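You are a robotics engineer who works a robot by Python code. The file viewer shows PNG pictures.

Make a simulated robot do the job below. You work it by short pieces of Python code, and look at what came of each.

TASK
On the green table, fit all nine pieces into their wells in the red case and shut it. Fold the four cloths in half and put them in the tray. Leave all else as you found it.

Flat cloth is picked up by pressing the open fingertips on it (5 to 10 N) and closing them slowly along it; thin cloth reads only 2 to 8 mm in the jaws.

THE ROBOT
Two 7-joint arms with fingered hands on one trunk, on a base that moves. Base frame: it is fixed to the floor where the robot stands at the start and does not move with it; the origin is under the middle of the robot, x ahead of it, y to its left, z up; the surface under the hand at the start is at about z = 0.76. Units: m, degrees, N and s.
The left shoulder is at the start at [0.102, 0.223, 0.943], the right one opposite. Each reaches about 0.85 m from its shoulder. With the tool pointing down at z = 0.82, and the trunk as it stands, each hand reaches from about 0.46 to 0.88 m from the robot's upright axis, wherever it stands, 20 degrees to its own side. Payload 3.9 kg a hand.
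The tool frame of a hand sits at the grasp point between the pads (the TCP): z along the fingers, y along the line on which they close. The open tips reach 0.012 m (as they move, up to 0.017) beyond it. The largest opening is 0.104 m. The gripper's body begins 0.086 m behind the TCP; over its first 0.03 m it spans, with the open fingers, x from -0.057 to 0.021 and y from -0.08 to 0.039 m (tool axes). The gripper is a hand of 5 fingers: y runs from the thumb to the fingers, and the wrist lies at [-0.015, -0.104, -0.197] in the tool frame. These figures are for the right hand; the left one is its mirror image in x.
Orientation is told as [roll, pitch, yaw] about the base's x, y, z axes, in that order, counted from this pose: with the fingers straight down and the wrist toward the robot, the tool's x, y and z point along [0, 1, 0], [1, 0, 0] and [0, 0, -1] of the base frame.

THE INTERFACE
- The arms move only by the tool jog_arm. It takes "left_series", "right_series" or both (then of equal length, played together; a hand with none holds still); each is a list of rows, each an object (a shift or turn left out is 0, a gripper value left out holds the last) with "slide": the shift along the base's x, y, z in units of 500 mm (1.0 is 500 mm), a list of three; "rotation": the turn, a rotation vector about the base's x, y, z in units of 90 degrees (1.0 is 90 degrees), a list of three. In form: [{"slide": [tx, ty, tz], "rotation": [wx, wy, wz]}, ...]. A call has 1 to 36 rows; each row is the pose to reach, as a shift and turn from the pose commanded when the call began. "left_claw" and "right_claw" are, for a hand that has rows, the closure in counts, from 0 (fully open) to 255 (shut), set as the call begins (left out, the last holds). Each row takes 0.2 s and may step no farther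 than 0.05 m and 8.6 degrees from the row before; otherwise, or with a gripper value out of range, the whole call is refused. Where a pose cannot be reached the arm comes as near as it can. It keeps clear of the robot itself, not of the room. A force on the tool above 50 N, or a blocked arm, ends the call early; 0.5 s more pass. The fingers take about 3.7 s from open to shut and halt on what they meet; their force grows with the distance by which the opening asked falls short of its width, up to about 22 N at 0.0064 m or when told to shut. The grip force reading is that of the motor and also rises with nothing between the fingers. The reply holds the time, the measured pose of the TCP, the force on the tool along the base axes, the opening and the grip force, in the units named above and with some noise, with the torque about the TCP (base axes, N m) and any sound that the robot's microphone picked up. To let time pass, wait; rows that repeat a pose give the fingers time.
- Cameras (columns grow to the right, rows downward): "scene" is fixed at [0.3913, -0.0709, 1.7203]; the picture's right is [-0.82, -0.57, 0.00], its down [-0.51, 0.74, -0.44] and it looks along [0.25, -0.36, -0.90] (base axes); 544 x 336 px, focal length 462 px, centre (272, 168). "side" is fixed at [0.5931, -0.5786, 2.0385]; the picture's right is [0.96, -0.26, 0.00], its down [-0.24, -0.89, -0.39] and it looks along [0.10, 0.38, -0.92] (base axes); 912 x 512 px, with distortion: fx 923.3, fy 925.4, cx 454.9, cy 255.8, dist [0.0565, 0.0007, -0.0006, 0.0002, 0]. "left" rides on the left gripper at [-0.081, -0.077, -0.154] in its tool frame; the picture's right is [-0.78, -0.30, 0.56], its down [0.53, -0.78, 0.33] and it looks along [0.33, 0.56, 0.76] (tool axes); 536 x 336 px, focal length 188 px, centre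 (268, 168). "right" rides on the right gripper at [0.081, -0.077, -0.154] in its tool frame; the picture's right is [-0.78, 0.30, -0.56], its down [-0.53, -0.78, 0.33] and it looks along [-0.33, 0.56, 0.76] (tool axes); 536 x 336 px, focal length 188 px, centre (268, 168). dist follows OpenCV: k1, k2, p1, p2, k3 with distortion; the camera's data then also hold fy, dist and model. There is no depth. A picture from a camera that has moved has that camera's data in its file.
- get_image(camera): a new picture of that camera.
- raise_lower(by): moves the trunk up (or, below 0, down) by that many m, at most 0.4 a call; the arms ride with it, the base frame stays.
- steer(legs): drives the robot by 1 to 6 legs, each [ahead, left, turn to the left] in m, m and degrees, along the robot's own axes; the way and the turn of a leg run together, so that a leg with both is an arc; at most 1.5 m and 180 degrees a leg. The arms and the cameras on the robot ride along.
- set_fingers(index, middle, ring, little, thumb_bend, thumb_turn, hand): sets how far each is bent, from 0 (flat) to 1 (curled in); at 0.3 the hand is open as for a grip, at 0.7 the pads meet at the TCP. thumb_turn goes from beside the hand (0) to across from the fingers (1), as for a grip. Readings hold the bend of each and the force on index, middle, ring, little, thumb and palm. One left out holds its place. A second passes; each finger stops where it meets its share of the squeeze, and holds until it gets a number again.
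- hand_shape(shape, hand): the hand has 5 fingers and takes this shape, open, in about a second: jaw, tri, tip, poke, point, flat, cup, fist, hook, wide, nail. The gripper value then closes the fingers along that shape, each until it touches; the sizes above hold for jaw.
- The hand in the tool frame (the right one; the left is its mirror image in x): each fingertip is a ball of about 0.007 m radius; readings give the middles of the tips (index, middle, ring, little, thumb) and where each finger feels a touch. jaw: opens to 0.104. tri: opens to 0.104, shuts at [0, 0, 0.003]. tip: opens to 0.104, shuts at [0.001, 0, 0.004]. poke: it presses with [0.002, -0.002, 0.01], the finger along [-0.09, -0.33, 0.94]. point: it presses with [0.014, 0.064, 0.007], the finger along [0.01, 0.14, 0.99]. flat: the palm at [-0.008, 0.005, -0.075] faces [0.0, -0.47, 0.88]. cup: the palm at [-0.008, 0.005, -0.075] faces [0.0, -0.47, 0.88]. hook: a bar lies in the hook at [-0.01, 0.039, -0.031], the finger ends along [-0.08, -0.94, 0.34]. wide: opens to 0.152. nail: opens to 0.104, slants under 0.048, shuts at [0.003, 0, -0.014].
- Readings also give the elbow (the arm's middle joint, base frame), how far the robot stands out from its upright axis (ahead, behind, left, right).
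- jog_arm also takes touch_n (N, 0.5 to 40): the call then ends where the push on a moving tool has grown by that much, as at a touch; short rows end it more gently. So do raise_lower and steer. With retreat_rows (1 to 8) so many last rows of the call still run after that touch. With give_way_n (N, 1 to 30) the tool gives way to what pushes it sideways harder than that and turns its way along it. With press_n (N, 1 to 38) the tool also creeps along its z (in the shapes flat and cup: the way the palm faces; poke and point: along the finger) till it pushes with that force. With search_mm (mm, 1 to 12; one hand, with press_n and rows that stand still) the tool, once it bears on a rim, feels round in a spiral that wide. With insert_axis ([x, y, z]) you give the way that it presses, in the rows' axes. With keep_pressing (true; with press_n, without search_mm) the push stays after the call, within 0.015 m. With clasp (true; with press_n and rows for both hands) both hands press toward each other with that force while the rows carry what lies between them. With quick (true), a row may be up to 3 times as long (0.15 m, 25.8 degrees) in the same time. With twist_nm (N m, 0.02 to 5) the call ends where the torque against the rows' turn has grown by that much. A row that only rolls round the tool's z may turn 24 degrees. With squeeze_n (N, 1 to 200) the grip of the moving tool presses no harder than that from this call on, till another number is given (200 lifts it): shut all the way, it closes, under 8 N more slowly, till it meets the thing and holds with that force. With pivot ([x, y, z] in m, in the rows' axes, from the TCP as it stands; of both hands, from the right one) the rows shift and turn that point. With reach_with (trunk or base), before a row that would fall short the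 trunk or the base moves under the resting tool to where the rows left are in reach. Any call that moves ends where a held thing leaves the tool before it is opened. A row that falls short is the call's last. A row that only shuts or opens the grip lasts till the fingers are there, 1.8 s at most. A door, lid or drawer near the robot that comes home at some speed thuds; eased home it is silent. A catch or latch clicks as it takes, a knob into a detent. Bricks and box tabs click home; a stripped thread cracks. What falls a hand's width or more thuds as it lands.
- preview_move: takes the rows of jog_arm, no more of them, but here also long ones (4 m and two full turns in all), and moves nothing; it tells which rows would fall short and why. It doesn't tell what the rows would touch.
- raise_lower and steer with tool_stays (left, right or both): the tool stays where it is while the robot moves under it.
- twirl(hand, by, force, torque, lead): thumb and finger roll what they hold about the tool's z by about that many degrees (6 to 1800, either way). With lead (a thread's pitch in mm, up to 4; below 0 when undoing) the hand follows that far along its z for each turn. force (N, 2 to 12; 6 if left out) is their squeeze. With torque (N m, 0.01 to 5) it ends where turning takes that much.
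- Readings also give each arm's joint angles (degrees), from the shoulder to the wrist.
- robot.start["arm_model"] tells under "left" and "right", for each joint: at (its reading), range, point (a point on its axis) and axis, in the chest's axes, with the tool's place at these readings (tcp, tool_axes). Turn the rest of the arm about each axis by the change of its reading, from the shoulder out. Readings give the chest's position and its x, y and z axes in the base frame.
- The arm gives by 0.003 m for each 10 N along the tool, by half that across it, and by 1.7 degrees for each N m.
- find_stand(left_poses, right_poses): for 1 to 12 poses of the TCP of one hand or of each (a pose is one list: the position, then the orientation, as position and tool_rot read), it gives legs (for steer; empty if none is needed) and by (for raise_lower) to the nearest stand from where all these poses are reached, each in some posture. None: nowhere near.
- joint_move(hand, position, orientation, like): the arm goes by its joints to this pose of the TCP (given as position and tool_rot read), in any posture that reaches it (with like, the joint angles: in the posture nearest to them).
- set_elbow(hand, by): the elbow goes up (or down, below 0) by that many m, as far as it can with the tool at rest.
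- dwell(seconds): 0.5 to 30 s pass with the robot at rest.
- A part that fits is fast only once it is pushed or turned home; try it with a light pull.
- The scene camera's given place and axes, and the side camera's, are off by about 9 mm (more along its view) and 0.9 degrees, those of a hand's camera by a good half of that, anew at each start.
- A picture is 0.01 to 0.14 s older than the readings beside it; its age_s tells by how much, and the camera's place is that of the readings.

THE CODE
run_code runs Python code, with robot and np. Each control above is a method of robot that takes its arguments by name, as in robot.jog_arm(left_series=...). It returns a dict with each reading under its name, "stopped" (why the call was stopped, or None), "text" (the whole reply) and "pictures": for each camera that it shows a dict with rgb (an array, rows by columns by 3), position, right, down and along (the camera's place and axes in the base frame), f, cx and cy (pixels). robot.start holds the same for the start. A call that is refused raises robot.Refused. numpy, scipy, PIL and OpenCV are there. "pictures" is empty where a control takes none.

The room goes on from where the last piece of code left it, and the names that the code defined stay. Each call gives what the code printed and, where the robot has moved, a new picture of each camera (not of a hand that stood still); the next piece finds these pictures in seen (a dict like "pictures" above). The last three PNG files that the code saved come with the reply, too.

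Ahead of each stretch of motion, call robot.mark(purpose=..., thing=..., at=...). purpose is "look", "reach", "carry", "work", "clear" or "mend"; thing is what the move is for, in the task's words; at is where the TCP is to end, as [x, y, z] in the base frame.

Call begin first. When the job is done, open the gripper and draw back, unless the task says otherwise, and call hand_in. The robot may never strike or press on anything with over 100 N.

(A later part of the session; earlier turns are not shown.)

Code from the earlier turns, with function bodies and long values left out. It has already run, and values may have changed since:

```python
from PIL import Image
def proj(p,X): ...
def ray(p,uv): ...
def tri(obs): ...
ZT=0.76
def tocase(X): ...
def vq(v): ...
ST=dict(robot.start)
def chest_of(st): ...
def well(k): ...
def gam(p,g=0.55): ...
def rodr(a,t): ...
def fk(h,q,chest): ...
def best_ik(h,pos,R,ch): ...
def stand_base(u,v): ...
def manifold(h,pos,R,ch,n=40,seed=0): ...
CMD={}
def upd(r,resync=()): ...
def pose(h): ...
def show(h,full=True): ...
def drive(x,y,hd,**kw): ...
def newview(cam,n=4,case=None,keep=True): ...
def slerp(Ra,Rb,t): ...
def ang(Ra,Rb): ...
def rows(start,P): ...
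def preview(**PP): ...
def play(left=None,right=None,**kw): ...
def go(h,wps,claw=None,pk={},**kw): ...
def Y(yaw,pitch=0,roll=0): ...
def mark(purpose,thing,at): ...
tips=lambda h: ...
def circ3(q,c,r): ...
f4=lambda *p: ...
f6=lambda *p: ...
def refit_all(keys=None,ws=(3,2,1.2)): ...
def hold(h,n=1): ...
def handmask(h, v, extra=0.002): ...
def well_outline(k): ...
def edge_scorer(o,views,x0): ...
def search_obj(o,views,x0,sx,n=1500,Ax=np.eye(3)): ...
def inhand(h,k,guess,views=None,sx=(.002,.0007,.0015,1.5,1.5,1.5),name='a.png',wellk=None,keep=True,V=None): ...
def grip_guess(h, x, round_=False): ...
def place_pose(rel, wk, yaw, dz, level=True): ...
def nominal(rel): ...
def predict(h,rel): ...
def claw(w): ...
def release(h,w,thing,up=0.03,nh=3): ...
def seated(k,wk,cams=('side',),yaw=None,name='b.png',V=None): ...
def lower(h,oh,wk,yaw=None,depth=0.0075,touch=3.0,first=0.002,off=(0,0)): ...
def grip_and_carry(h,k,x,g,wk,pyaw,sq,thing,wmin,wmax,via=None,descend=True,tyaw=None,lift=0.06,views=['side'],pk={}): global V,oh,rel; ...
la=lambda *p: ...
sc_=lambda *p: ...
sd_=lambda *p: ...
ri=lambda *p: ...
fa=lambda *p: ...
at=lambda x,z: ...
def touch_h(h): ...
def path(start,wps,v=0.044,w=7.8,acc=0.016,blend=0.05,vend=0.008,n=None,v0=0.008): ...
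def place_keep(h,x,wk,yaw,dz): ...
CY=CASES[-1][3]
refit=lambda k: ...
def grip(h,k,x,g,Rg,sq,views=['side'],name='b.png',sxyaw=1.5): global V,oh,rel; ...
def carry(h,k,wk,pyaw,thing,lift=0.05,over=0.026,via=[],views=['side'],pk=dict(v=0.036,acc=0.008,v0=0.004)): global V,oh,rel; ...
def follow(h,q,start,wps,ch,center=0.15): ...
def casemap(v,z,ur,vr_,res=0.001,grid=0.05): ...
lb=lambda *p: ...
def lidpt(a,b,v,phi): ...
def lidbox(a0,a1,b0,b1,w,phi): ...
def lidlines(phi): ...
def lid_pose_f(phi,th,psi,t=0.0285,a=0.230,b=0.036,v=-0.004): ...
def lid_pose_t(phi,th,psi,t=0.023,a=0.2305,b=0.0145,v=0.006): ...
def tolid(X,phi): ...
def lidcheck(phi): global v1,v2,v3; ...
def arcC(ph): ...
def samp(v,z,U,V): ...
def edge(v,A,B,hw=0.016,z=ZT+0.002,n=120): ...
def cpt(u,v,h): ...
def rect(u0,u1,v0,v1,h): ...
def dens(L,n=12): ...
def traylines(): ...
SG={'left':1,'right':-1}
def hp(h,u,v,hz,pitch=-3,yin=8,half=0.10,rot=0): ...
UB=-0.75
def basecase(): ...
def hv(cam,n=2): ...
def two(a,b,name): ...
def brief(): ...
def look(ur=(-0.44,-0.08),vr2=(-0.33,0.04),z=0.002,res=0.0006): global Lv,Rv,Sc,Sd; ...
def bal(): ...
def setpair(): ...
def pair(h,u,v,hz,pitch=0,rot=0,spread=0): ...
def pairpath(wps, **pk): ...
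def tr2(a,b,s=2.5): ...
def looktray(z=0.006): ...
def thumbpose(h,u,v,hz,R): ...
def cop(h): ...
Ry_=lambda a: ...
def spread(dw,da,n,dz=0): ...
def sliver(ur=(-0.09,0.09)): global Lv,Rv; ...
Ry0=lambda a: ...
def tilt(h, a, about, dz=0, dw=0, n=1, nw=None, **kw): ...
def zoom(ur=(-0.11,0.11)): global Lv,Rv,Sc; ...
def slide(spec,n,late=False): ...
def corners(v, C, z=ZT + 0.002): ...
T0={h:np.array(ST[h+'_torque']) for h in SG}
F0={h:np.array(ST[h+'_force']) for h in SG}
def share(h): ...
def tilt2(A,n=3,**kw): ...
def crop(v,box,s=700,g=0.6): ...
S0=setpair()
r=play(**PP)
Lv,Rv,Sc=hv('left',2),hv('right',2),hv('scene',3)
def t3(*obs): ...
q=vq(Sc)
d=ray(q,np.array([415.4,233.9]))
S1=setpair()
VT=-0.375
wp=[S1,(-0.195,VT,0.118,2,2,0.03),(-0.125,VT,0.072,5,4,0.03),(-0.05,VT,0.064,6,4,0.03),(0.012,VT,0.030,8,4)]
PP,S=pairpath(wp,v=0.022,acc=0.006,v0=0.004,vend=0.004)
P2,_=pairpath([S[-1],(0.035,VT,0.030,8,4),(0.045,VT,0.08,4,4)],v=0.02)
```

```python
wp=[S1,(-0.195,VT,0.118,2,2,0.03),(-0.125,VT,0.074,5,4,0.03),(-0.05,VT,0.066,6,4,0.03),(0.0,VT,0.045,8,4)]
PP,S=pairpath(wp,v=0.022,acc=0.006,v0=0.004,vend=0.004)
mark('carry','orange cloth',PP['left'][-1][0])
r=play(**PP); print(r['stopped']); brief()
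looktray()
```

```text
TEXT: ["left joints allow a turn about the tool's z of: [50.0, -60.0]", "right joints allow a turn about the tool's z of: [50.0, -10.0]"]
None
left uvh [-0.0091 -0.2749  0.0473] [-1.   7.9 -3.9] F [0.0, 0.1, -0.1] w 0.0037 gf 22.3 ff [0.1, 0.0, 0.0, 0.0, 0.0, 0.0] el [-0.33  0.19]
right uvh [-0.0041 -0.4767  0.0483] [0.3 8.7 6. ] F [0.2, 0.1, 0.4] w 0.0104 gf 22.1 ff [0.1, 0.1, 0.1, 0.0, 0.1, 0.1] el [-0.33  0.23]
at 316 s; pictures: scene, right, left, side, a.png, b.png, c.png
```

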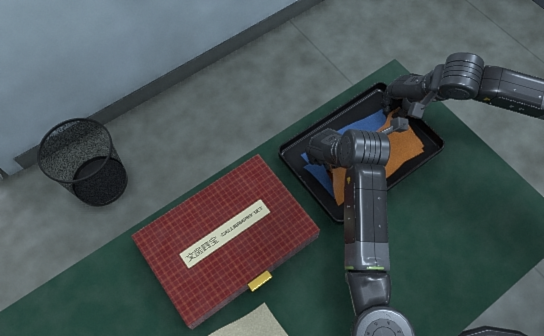

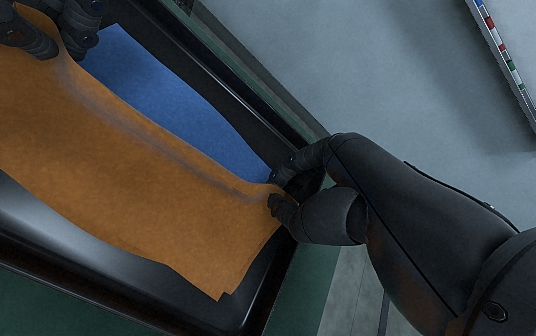

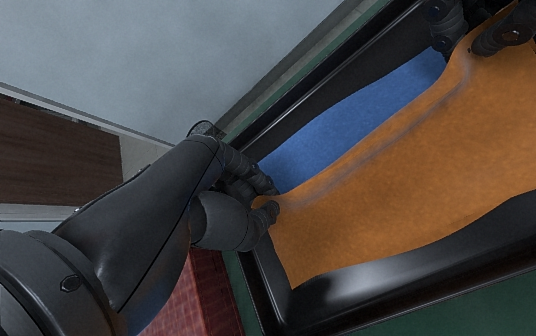

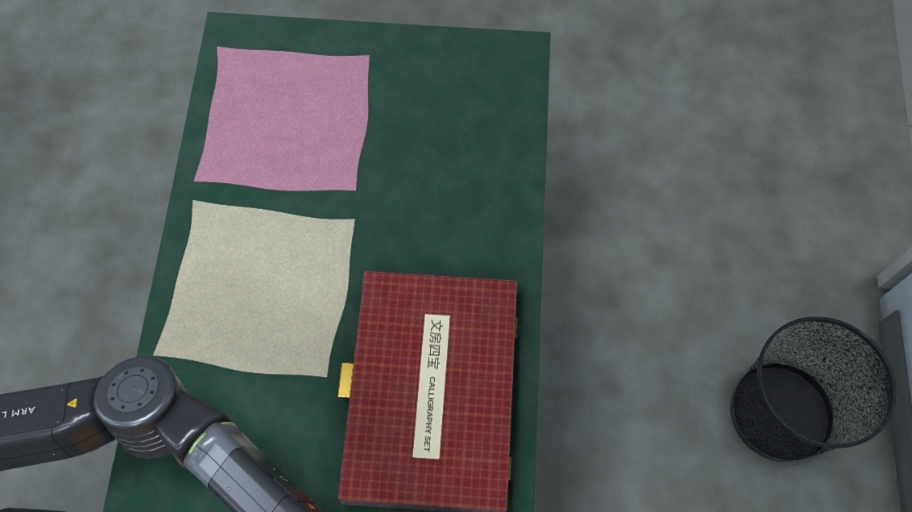

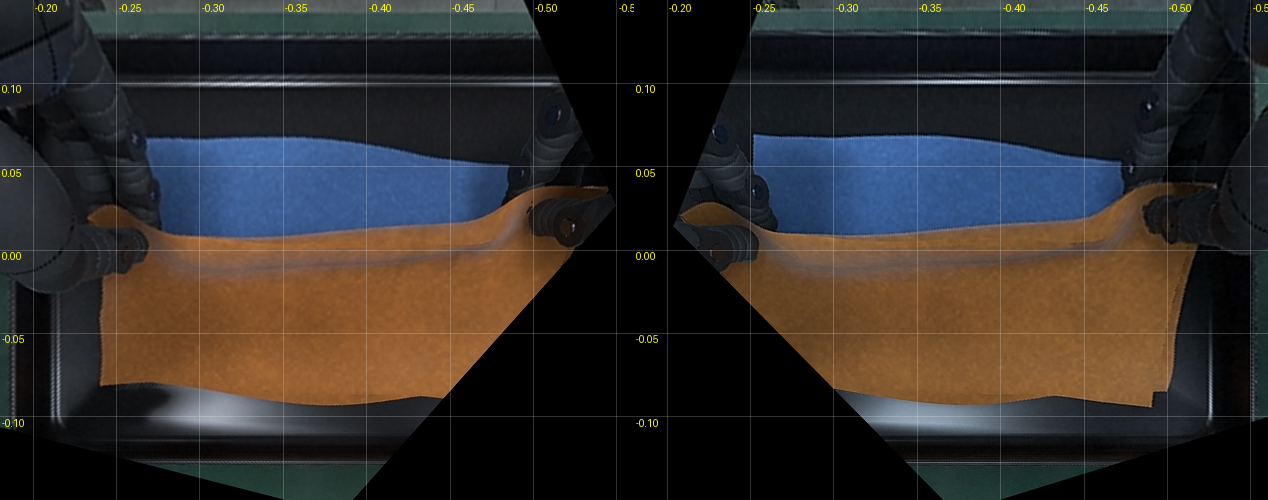

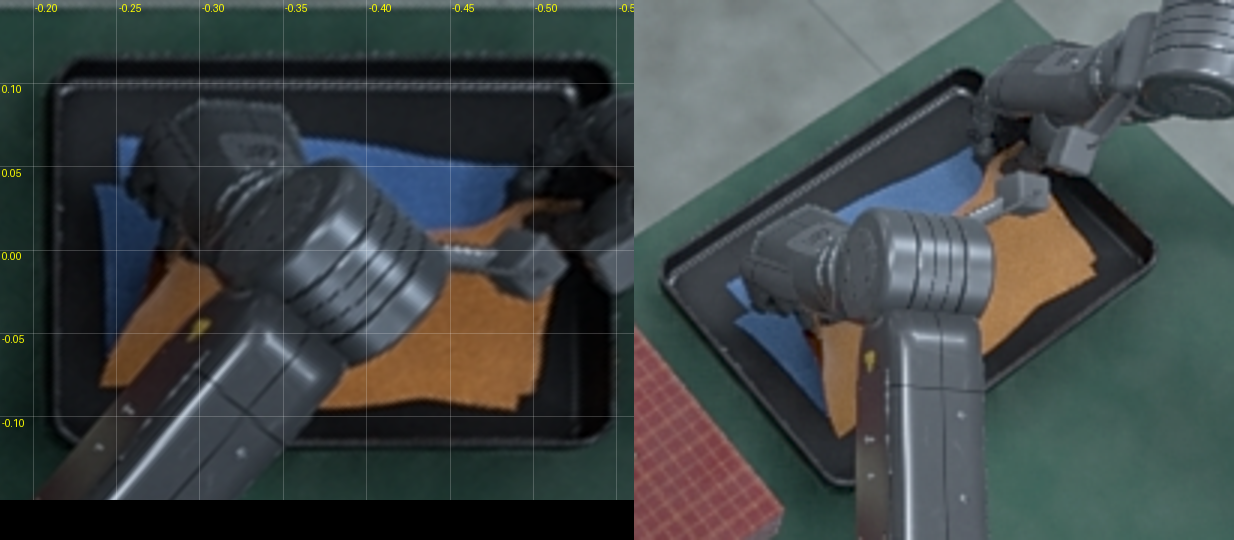

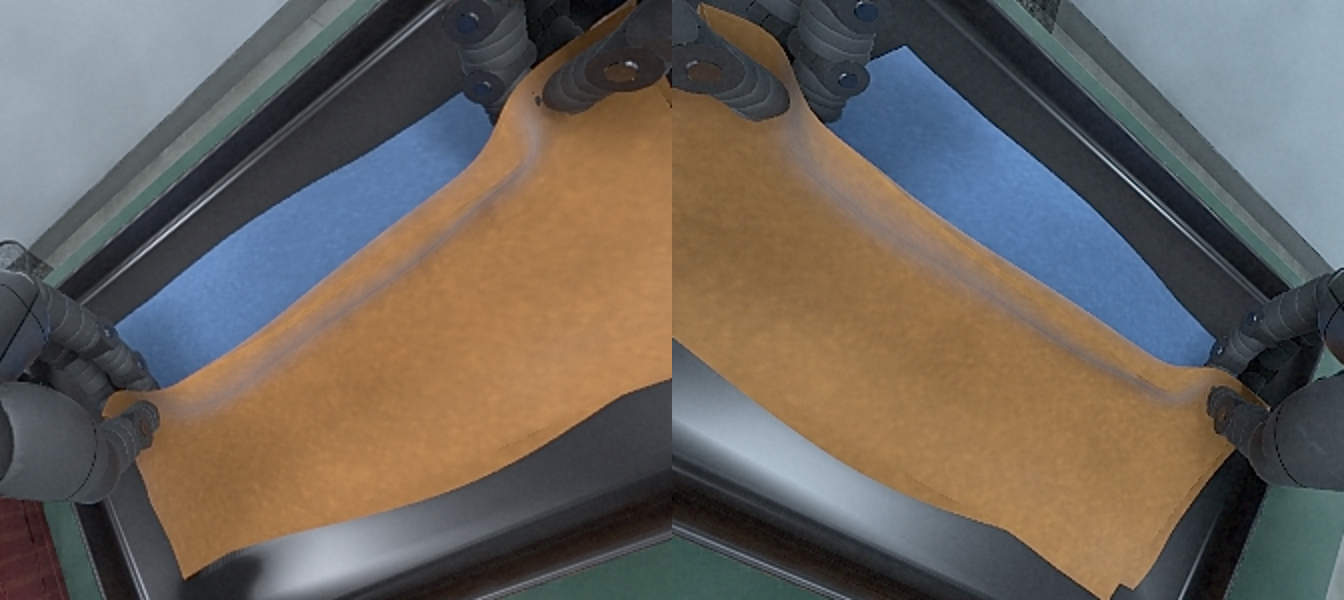

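```python
for h in SG: CMD[h]=pose(h)
S2=setpair()
PP,S=pairpath([S2,(0.020,VT,0.027,7,S2[4])],v=0.008,acc=0.004,v0=0.004,vend=0.003)
P2,_=pairpath([S[-1],(0.042,VT,0.029,7,S2[4]),(0.05,VT,0.07,0,S2[4])],v=0.02)
print(len(S)); r=preview(left=PP['left']+P2['left'],right=PP['right']+P2['right'])
if 'every row' in r['text']:
    mark('carry','orange cloth',PP['left'][-1][0])
    r=play(**PP); print(r['stopped']); brief()
    looktray()
```

```text
pair at [ 0.0004 -0.3749  0.0449] rot 4.2 span 0.1986
5
left hand would fall short: row 7 (row 7: the arm is stretched; short by 0.019 m and 2.0 degrees; another posture of the arm reaches the last pose; with reach_with the robot looks for a place from which the rows are in reach)
right hand would fall short: row 6, 7, 8, 9 (row 6: joint 7 at its end (1 is at the shoulder); short by 0.015 m and 0.0 degrees; the last pose is in reach with the trunk moved by -0.05 m; with reach_with the robot looks for a place from which the rows are in reach)
left fingertips at the last pose, as now bent (base frame): [[0.604, -0.547, 0.828], [0.604, -0.528, 0.831], [0.612, -0.514, 0.899], [0.617, -0.503, 0.903], [0.595, -0.538, 0.834]]
right fingertips at the last pose, as now bent (base frame): [[0.554, -0.721, 0.827], [0.551, -0.74, 0.829], [0.534, -0.753, 0.9], [0.531, -0.765, 0.905], [0.543, -0.726, 0.836]]
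at 316 s; pictures: scene, side
```

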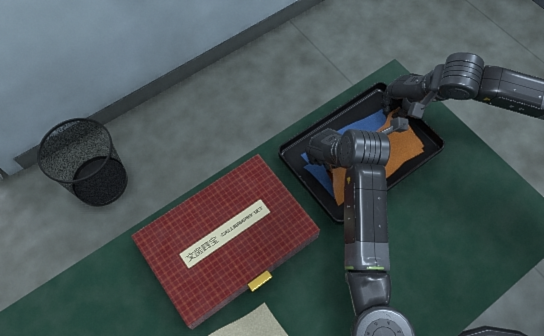

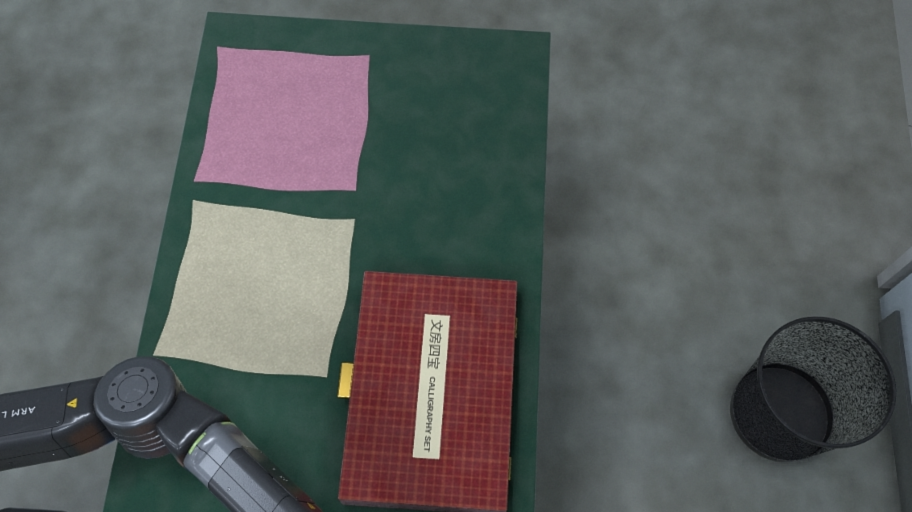

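```python
for pt in (3,1.5,0):
    PP,S=pairpath([S2,(0.020,VT,0.027,pt,S2[4])],v=0.008,acc=0.004,v0=0.004,vend=0.003)
    P2,_=pairpath([S[-1],(0.040,VT,0.029,pt-3,S2[4]),(0.048,VT,0.07,-8,S2[4])],v=0.02)
    r=robot.preview_move(left_series=rows(CMD['left'],PP['left']+P2['left']),right_series=rows(CMD['right'],PP['right']+P2['right'])); print(pt,r['text'].split('\nleft fing')[0])
    if 'every row' in r['text']: break
if 'every row' in r['text']:
    mark('carry','orange cloth',PP['left'][-1][0])
    r=play(**PP); print(r['stopped']); brief()
    looktray()
```

```text
3 every row is in reach
TEXT: ["left joints allow a turn about the tool's z of: [30.0, -40.0]", "right joints allow a turn about the tool's z of: [30.0, -10.0]"]
None
left uvh [ 0.0107 -0.2753  0.0298] [-1.3 10.7 -4. ] F [-0.3, 0.3, 0.0] w 0.0037 gf 22.1 ff [0.0, 0.1, 0.0, 0.0, 0.0, 0.0] el [-0.33  0.19]
right uvh [ 0.0153 -0.4766  0.0307] [ 0.3 11.6  6.1] F [0.4, 0.0, 0.7] w 0.0104 gf 21.8 ff [0.0, 0.0, 0.1, 0.0, 0.1, 0.0] el [-0.32  0.22]
at 317 s; pictures: scene, right, left, side, a.png, b.png, c.png
```

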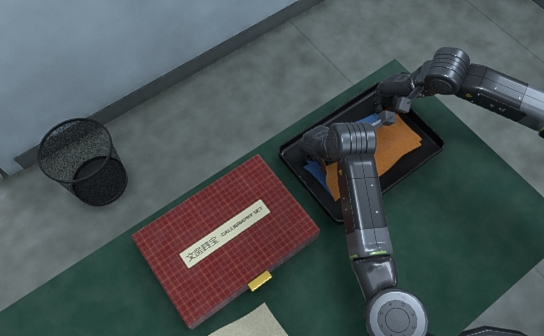

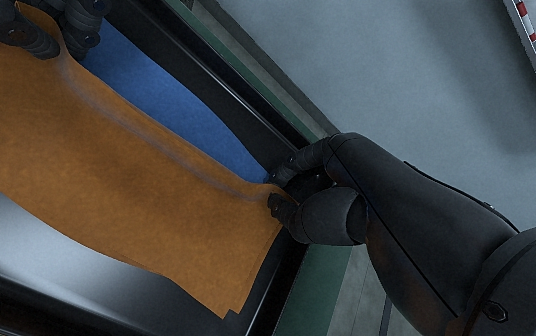

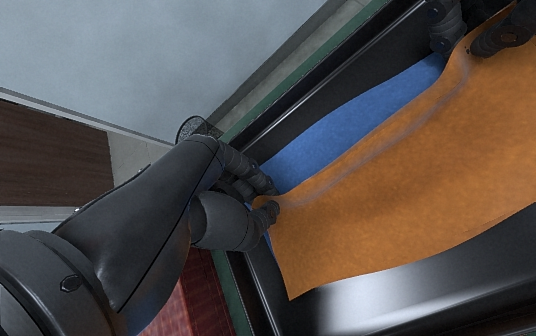

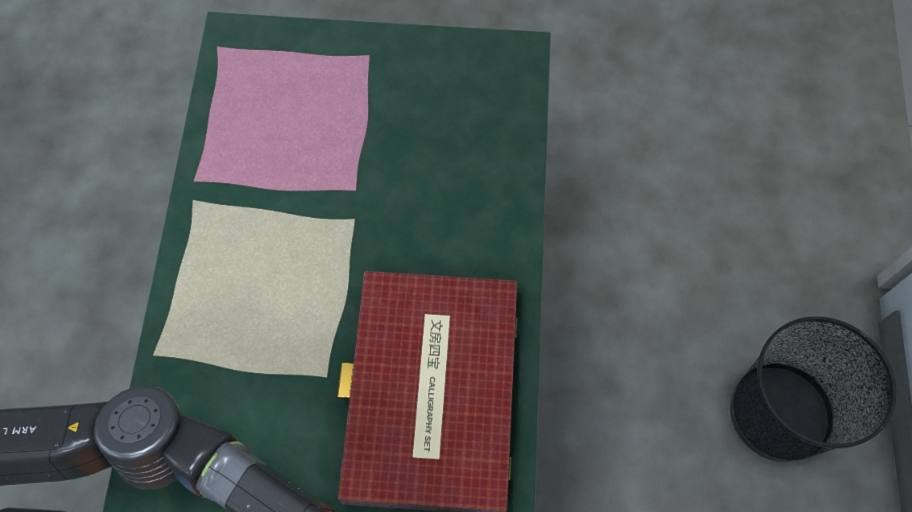

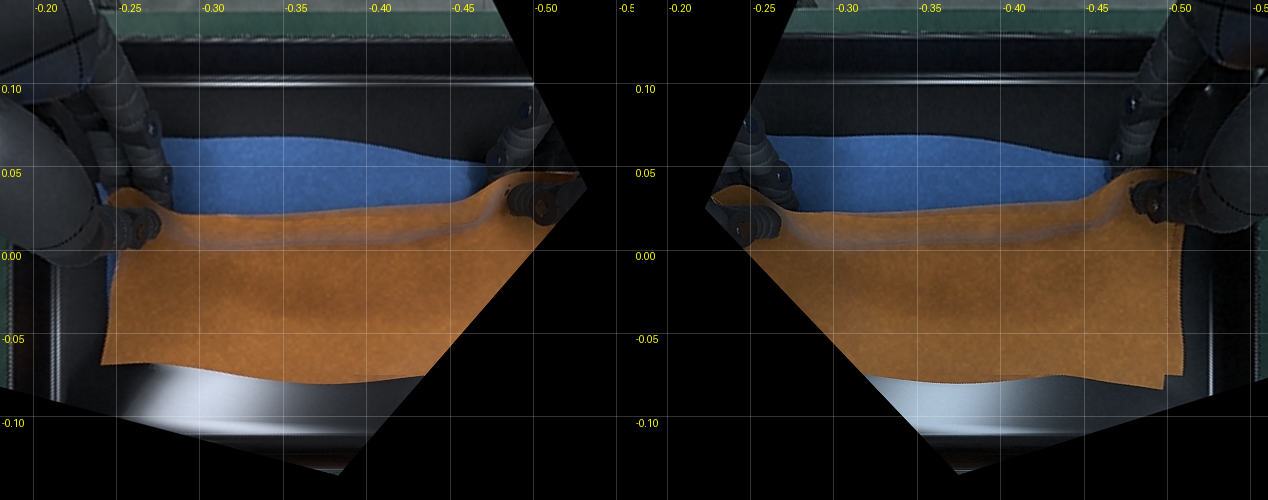

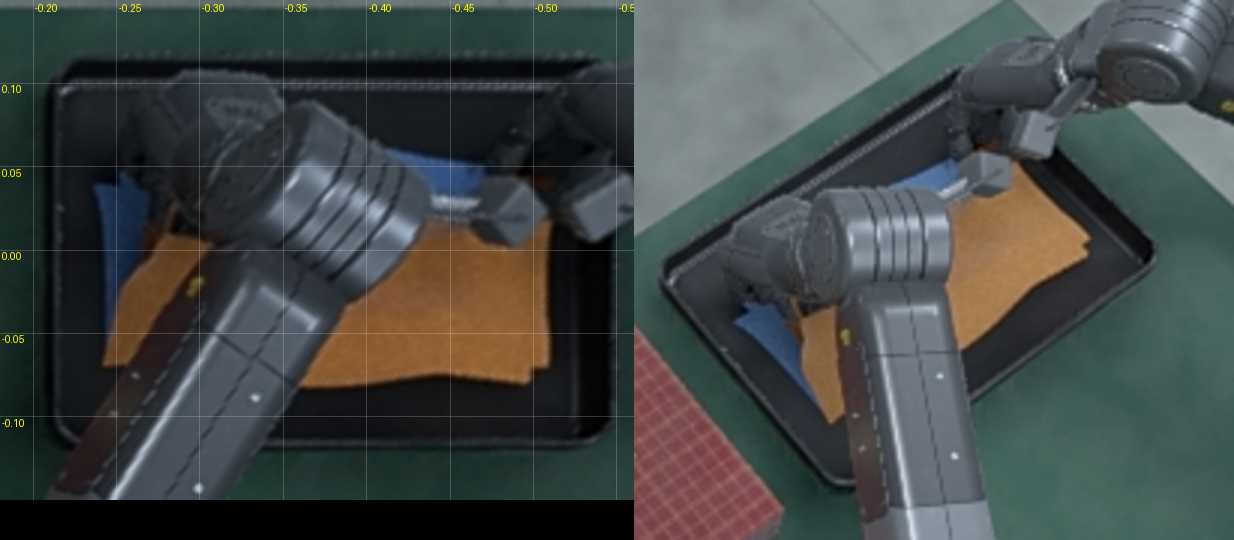

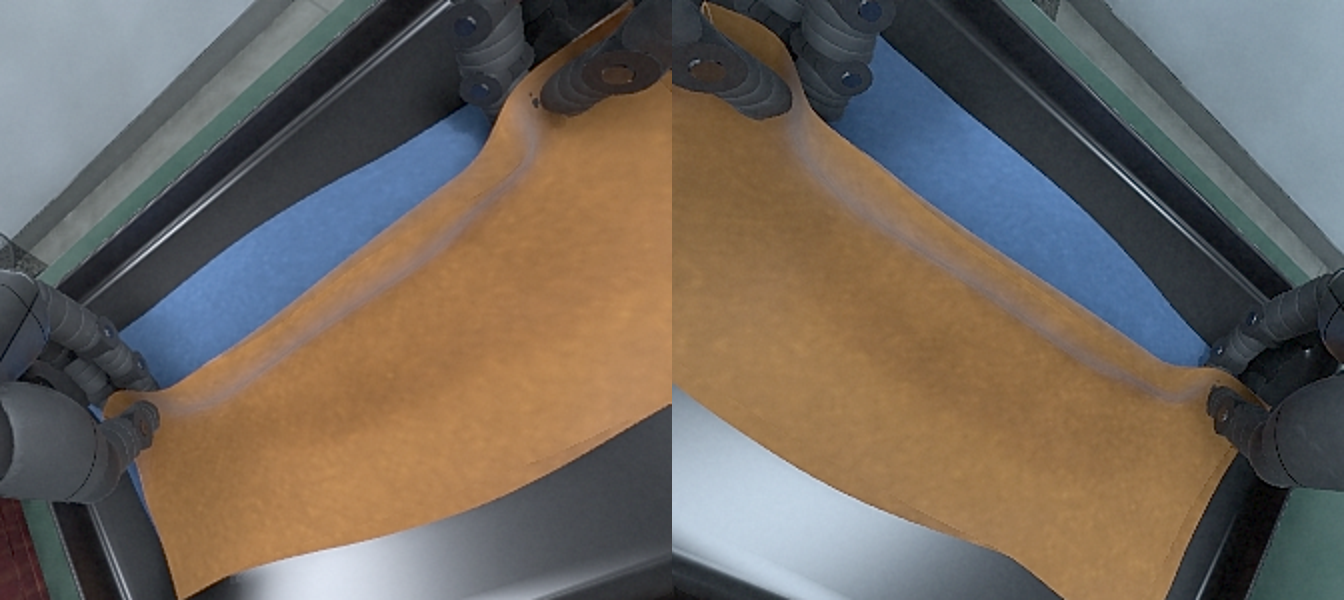

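```python
Sx=S[-1]; rot=S2[4]
W=[(0.020+0.02*t,VT,0.027+0.002*t,3-3*t,rot) for t in (0.05,0.2,0.4,0.6,0.8,0.95)]
P1={h:[pair(h,*w) for w in W] for h in SG}
P2,S=pairpath([W[-1],(0.046,VT,0.045,-4,rot,0.01),(0.045,VT,0.085,-9,rot*0.5)],v=0.014,acc=0.005,v0=0.005,vend=0.006)
PP={h:P1[h]+P2[h] for h in SG}
r=robot.preview_move(left_series=rows(CMD['left'],PP['left']),right_series=rows(CMD['right'],PP['right'])); print(r['text'].split('\nleft fing')[0])
mark('clear','orange cloth',PP['left'][-1][0])
r=play(**PP,left_claw=claw(0.08),right_claw=claw(0.08)); print(r['stopped']); brief()
looktray()
```

```text
every row is in reach
TEXT: ["left joints allow a turn about the tool's z of: [40.0, -50.0]", "right joints allow a turn about the tool's z of: [40.0, -10.0]"]
None
left uvh [ 0.0387 -0.2747  0.087 ] [ 0.2 -0.9 -5.9] F [0.1, 0.0, -0.3] w 0.0788 gf 0.0 ff [0.0, 0.0, 0.0, 0.0, 0.0, 0.1] el [-0.33  0.21]
right uvh [ 0.0358 -0.4766  0.0869] [ 0.1 -0.1  4.3] F [-0.3, 0.2, 0.2] w 0.0821 gf 0.1 ff [0.1, 0.1, 0.0, 0.1, 0.1, 0.0] el [-0.33  0.25]
at 320 s; pictures: scene, right, left, side, a.png, b.png, c.png
```

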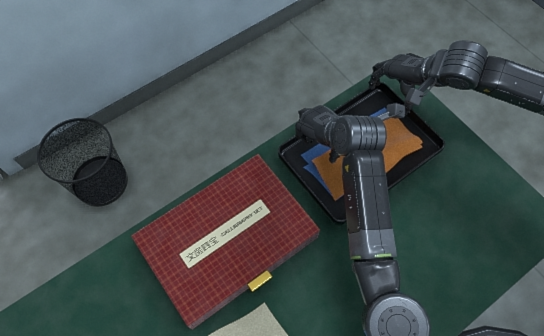

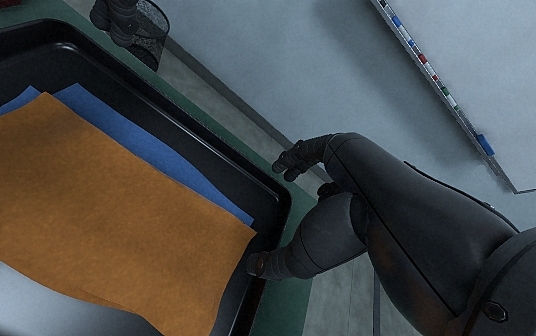

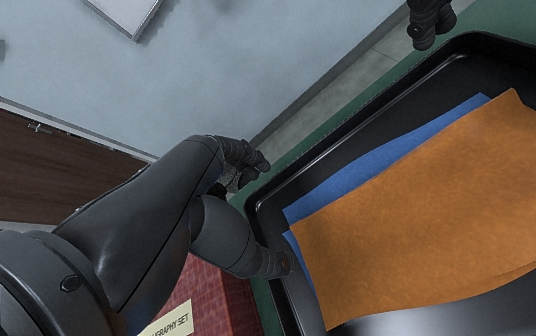

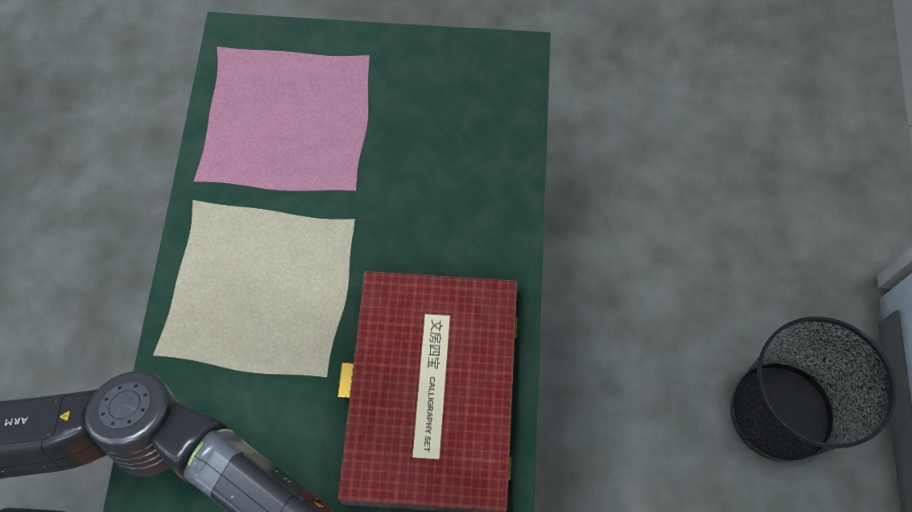

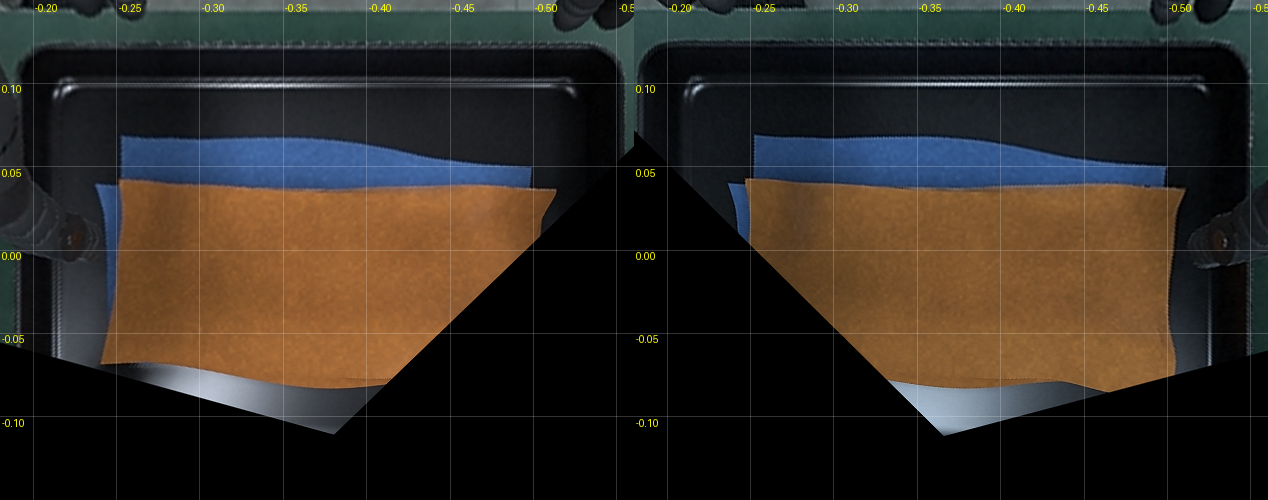

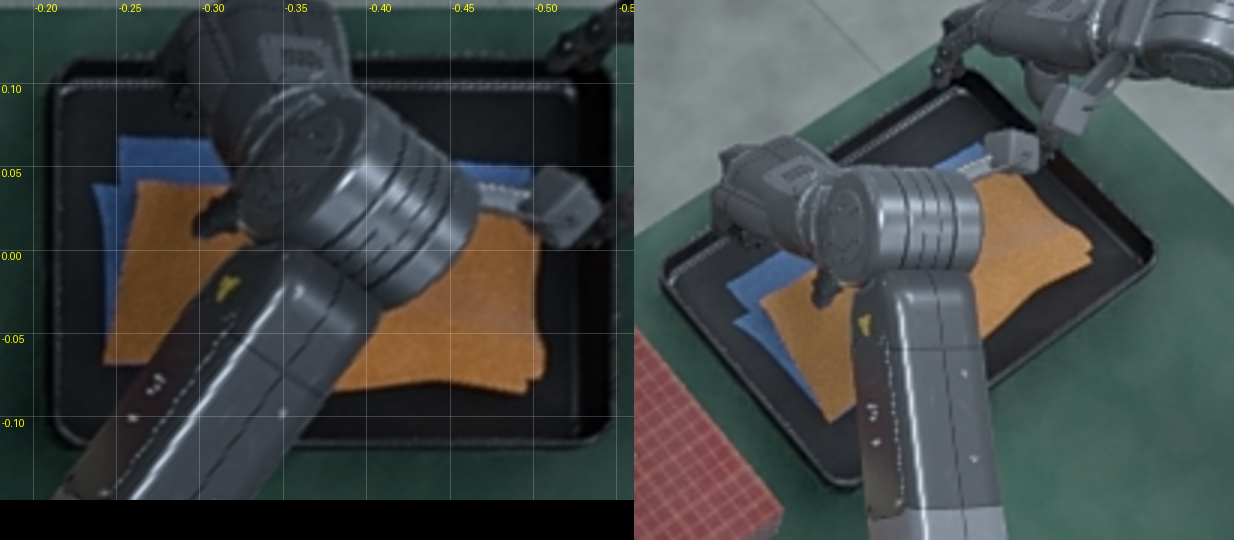

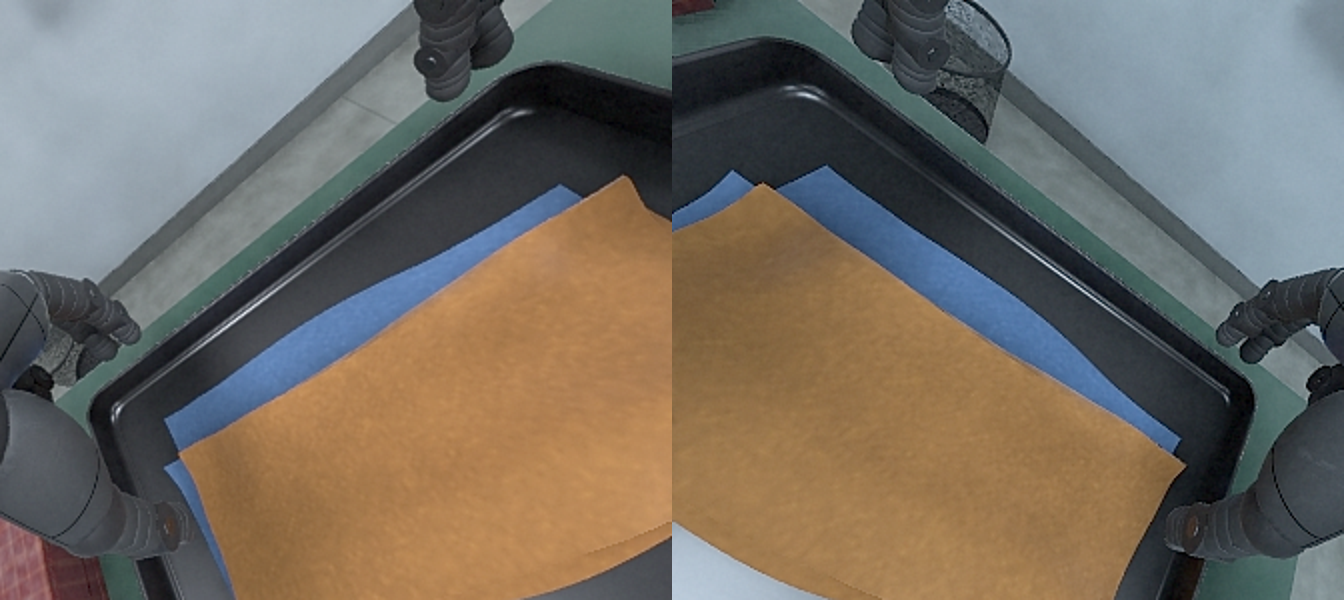

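```python
Sd=hv('side',4)
im=casemap(Sd,ZT+0.002,(-0.44,-0.10),(-0.02,0.60),0.0005,0.02); im.save('a.png')
def outline(v,C):
    o=corners(v,C)
    for i in range(4): print(i,np.round(o[i][[0,len(o[i])//4,len(o[i])//2,3*len(o[i])//4,-1]],4).tolist())
    return o
ob=outline(Sd,[(-0.139,0.263),(-0.152,0.013),(-0.404,0.029),(-0.39,0.28)])
op=outline(Sd,[(-0.148,0.561),(-0.143,0.311),(-0.39,0.31),(-0.401,0.560)])
print(basecase())
```

```text
0 [[-0.1398, 0.258], [-0.1402, 0.1969], [-0.1389, 0.1356], [-0.1483, 0.0749], [-0.1533, 0.0181]]
1 [[-0.157, 0.0134], [-0.2188, 0.0135], [-0.2805, 0.0148], [-0.3416, 0.0251], [-0.3989, 0.0292]]
2 [[-0.4044, 0.0341], [-0.3946, 0.095], [-0.392, 0.1563], [-0.3873, 0.2175], [-0.3915, 0.2751]]
3 [[-0.3851, 0.2775], [-0.3239, 0.2725], [-0.2627, 0.268], [-0.2016, 0.2612], [-0.144, 0.2632]]
0 [[-0.1473, 0.556], [-0.1437, 0.495], [-0.1385, 0.4341], [-0.1439, 0.373], [-0.1436, 0.316]]
1 [[-0.1479, 0.3111], [-0.2082, 0.3073], [-0.2685, 0.3042], [-0.3288, 0.3094], [-0.3851, 0.31]]
2 [[-0.3963, 0.3147], [-0.3909, 0.3761], [-0.3926, 0.4372], [-0.392, 0.4983], [-0.4, 0.555]]
3 [[-0.3959, 0.5603], [-0.3342, 0.5584], [-0.2724, 0.5582], [-0.2107, 0.5555], [-0.1531, 0.5605]]
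(np.float64(-0.7495045044333806), np.float64(-0.3915509088713353), np.float64(0.011153779231165117))
at 320 s; pictures: a.png
```

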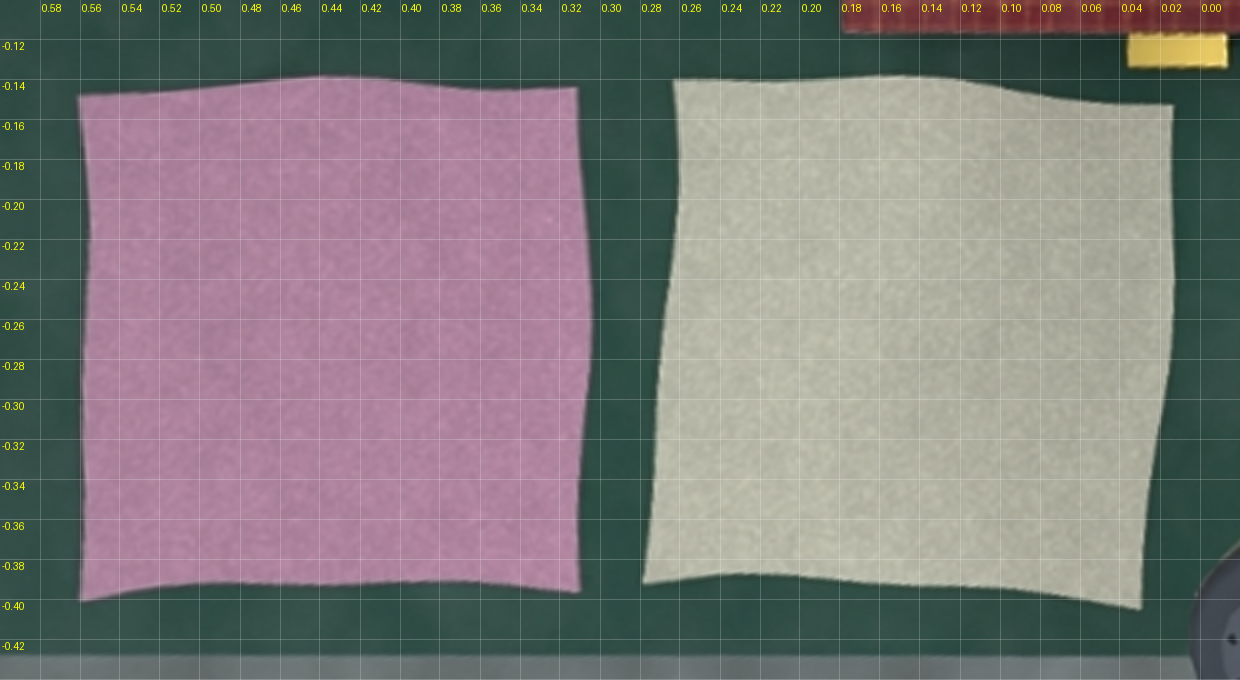

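```python
for h in SG: CMD[h]=pose(h)
ub,vb,_=basecase()
BU,BV,BR=-0.270,0.142,-3.7
PT={'left':-0.2,'right':0.1}
PP={}
for h in SG:
    a=hp(h,-0.17,vb,0.085,PT[h],yin=5,half=0.102,rot=BR); b=hp(h,BU,vb,0.045,PT[h],yin=5,half=0.102,rot=BR)
    PP[h]=path(CMD[h],[a,b],v=0.04,n=12)
mark('reach','beige cloth',hp('left',BU,BV,0.012,0,yin=5,half=0.102,rot=BR)[0])
r=play(**PP,left_claw=claw(0.066),right_claw=claw(0.066)); print(r['stopped']); brief()
Sc=hv('scene',4)
two(casemap(Sc,ZT+0.008,(-0.15,0.15),(-0.56,-0.18),0.0005,0.02),crop(Sc,(270,70,450,230),675),'b.png')
xy=stand_base(UB,BV); r=drive(xy[0],xy[1],CY); print(r['stopped'],basecase()); brief()
look((-0.44,-0.1),(-0.04,0.32))
```

```text
TEXT: ["left joints allow a turn about the tool's z of: [230.0, -130.0]", "right joints allow a turn about the tool's z of: [300.0, -60.0]"]
None
left uvh [-0.2633 -0.29    0.0449] [ 0.3 -0.2 -8.6] F [0.6, 0.3, -0.4] w 0.0644 gf 0.0 ff [0.1, 0.0, 0.0, 0.1, 0.0, 0.0] el [-0.39  0.18]
right uvh [-0.2767 -0.4933  0.0447] [-0.1  0.3  1. ] F [0.1, -0.1, 0.2] w 0.0666 gf 0.1 ff [0.0, 0.1, 0.0, 0.1, 0.0, 0.0] el [-0.4   0.27]
None (np.float64(-0.7531389193434789), np.float64(0.1480044182530118), np.float64(0.11115377923116654))
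left uvh [-0.2638  0.2495  0.0452] [ 0.2 -0.1 -8.7] F [0.4, 0.1, -0.3] w 0.0644 gf 0.1 ff [0.0, 0.0, 0.0, 0.0, 0.0, 0.0] el [-0.39  0.18]
right uvh [-0.277   0.0462  0.0447] [-0.1  0.3  0.9] F [0.0, -0.1, 0.2] w 0.0666 gf 0.1 ff [0.0, 0.0, 0.0, 0.1, 0.0, 0.0] el [-0.4   0.27]
at 327 s; pictures: scene, right, left, side, a.png, b.png
```

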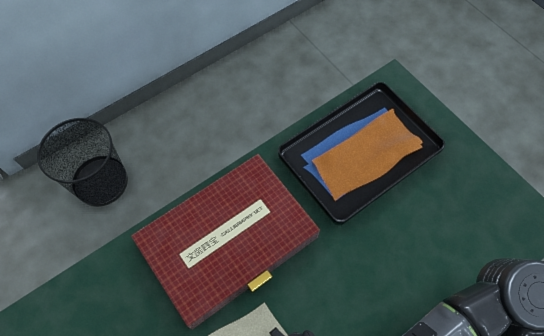

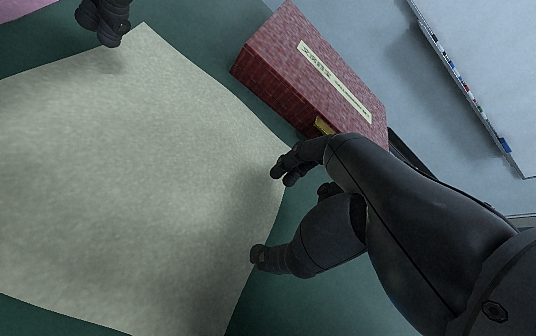

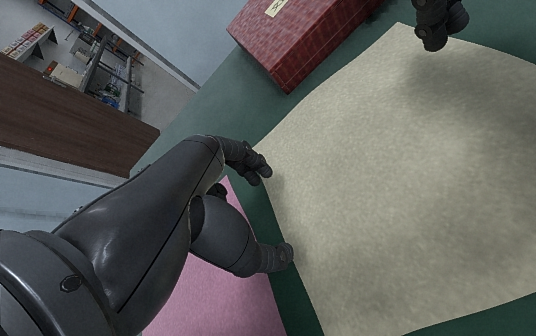

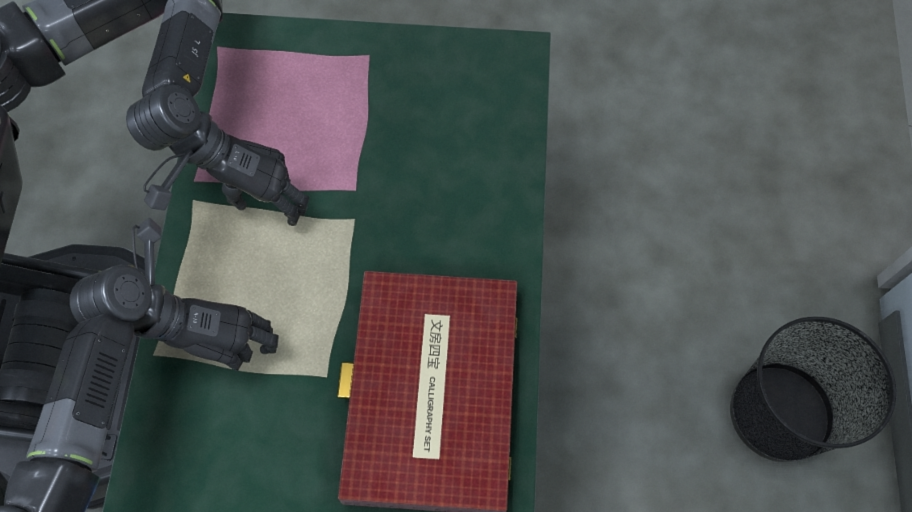

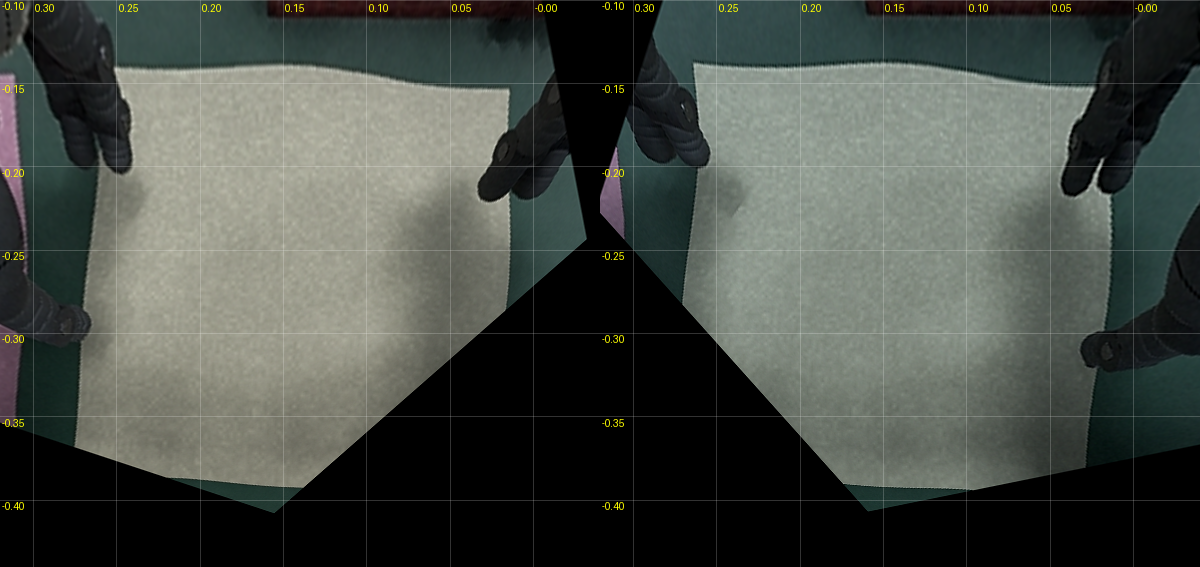

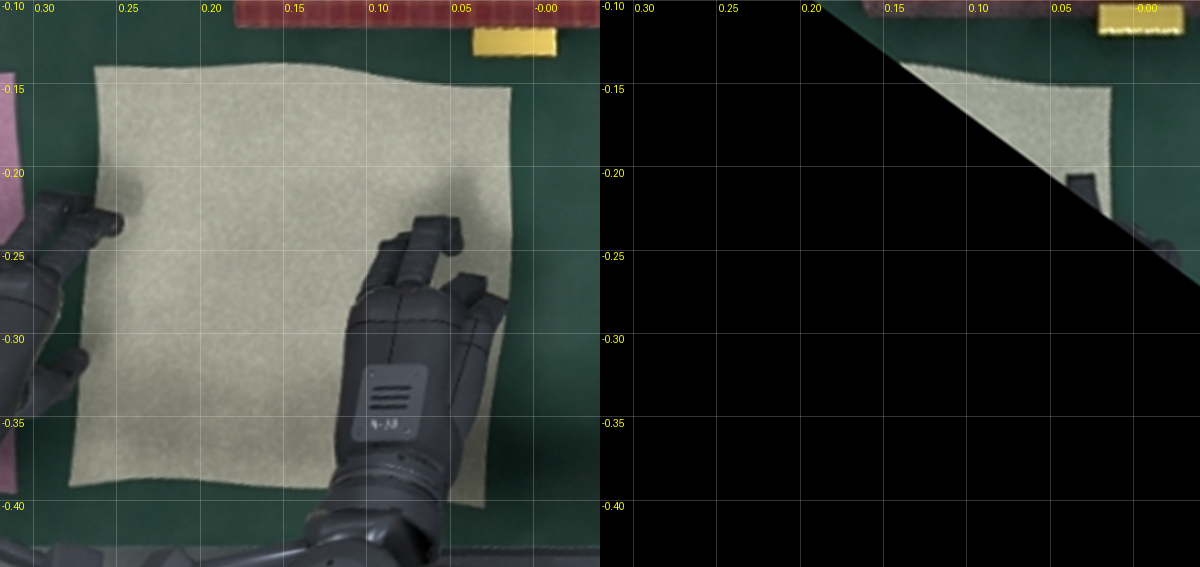

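```python
def touchdown(U,V,R,PT,w=0.070):
    for h in SG: CMD[h]=pose(h)
    PP={h:path(CMD[h],[hp(h,U,V,0.0145,PT[h],yin=5,half=0.102,rot=R)],v=0.012,acc=0.004,v0=0.005,vend=0.003,n=5) for h in SG}
    r=play(**PP,left_claw=claw(w),right_claw=claw(w)); print(r['stopped']); brief()
    for h in SG: F0[h]=np.array(ST[h+'_force']); T0[h]=np.array(ST[h+'_torque'])
    r=play(**{h:[hp(h,U,V,z,PT[h],yin=5,half=0.102,rot=R) for z in (0.012,0.0115,0.0115,0.0115)] for h in SG},press_n=9)
    print(r['stopped'],[np.round(share(h),2) for h in SG]); brief()
    for h in SG: print(np.round(np.array([tocase(t) for t in tips(h)])[[0,1,4]]+[0,0,0.018],4))
touchdown(BU,BV,BR,PT)
look((-0.44,-0.1),(-0.04,0.32))
```

```text
TEXT: ["left joints allow a turn about the tool's z of: [230.0, -100.0]", "right joints allow a turn about the tool's z of: [300.0, -60.0]"]
None
left uvh [-0.2632  0.2442  0.0146] [ 0.2 -0.1 -8.7] F [0.5, 0.6, -0.3] w 0.0684 gf 0.0 ff [0.1, 0.0, 0.0, 0.0, 0.0, 0.0] el [-0.39  0.17]
right uvh [-0.2768  0.0405  0.0142] [-0.1  0.4  1.4] F [0.3, -0.1, 0.3] w 0.0707 gf 0.0 ff [0.0, 0.1, 0.0, 0.0, 0.0, 0.0] el [-0.4   0.26]
TEXT: ["left joints allow a turn about the tool's z of: [240.0, -100.0]", "right joints allow a turn about the tool's z of: [300.0, -60.0]"]
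None [array([10.6 ,  0.54]), array([9.4 , 0.63])]
left uvh [-0.2627  0.2435  0.0098] [ 0.1 -0.4 -8.7] F [-0.2, -0.7, 10.3] w 0.0681 gf 0.1 ff [0.1, 0.1, 0.0, 0.0, 0.0, 0.1] el [-0.39  0.16]
right uvh [-0.2759  0.0408  0.0104] [-0.1 -0.2  1.3] F [0.4, -0.5, 9.7] w 0.0703 gf 0.0 ff [0.0, 0.0, 0.1, 0.1, 0.0, 0.1] el [-0.4   0.25]
[[-0.2232  0.2278  0.0058]
 [-0.2211  0.2467  0.0071]
 [-0.3055  0.2494  0.0063]]
[[-0.235   0.0507  0.0058]
 [-0.2346  0.0328  0.0083]
 [-0.3184  0.04    0.0067]]
at 329 s; pictures: scene, right, left, side, a.png, b.png
```

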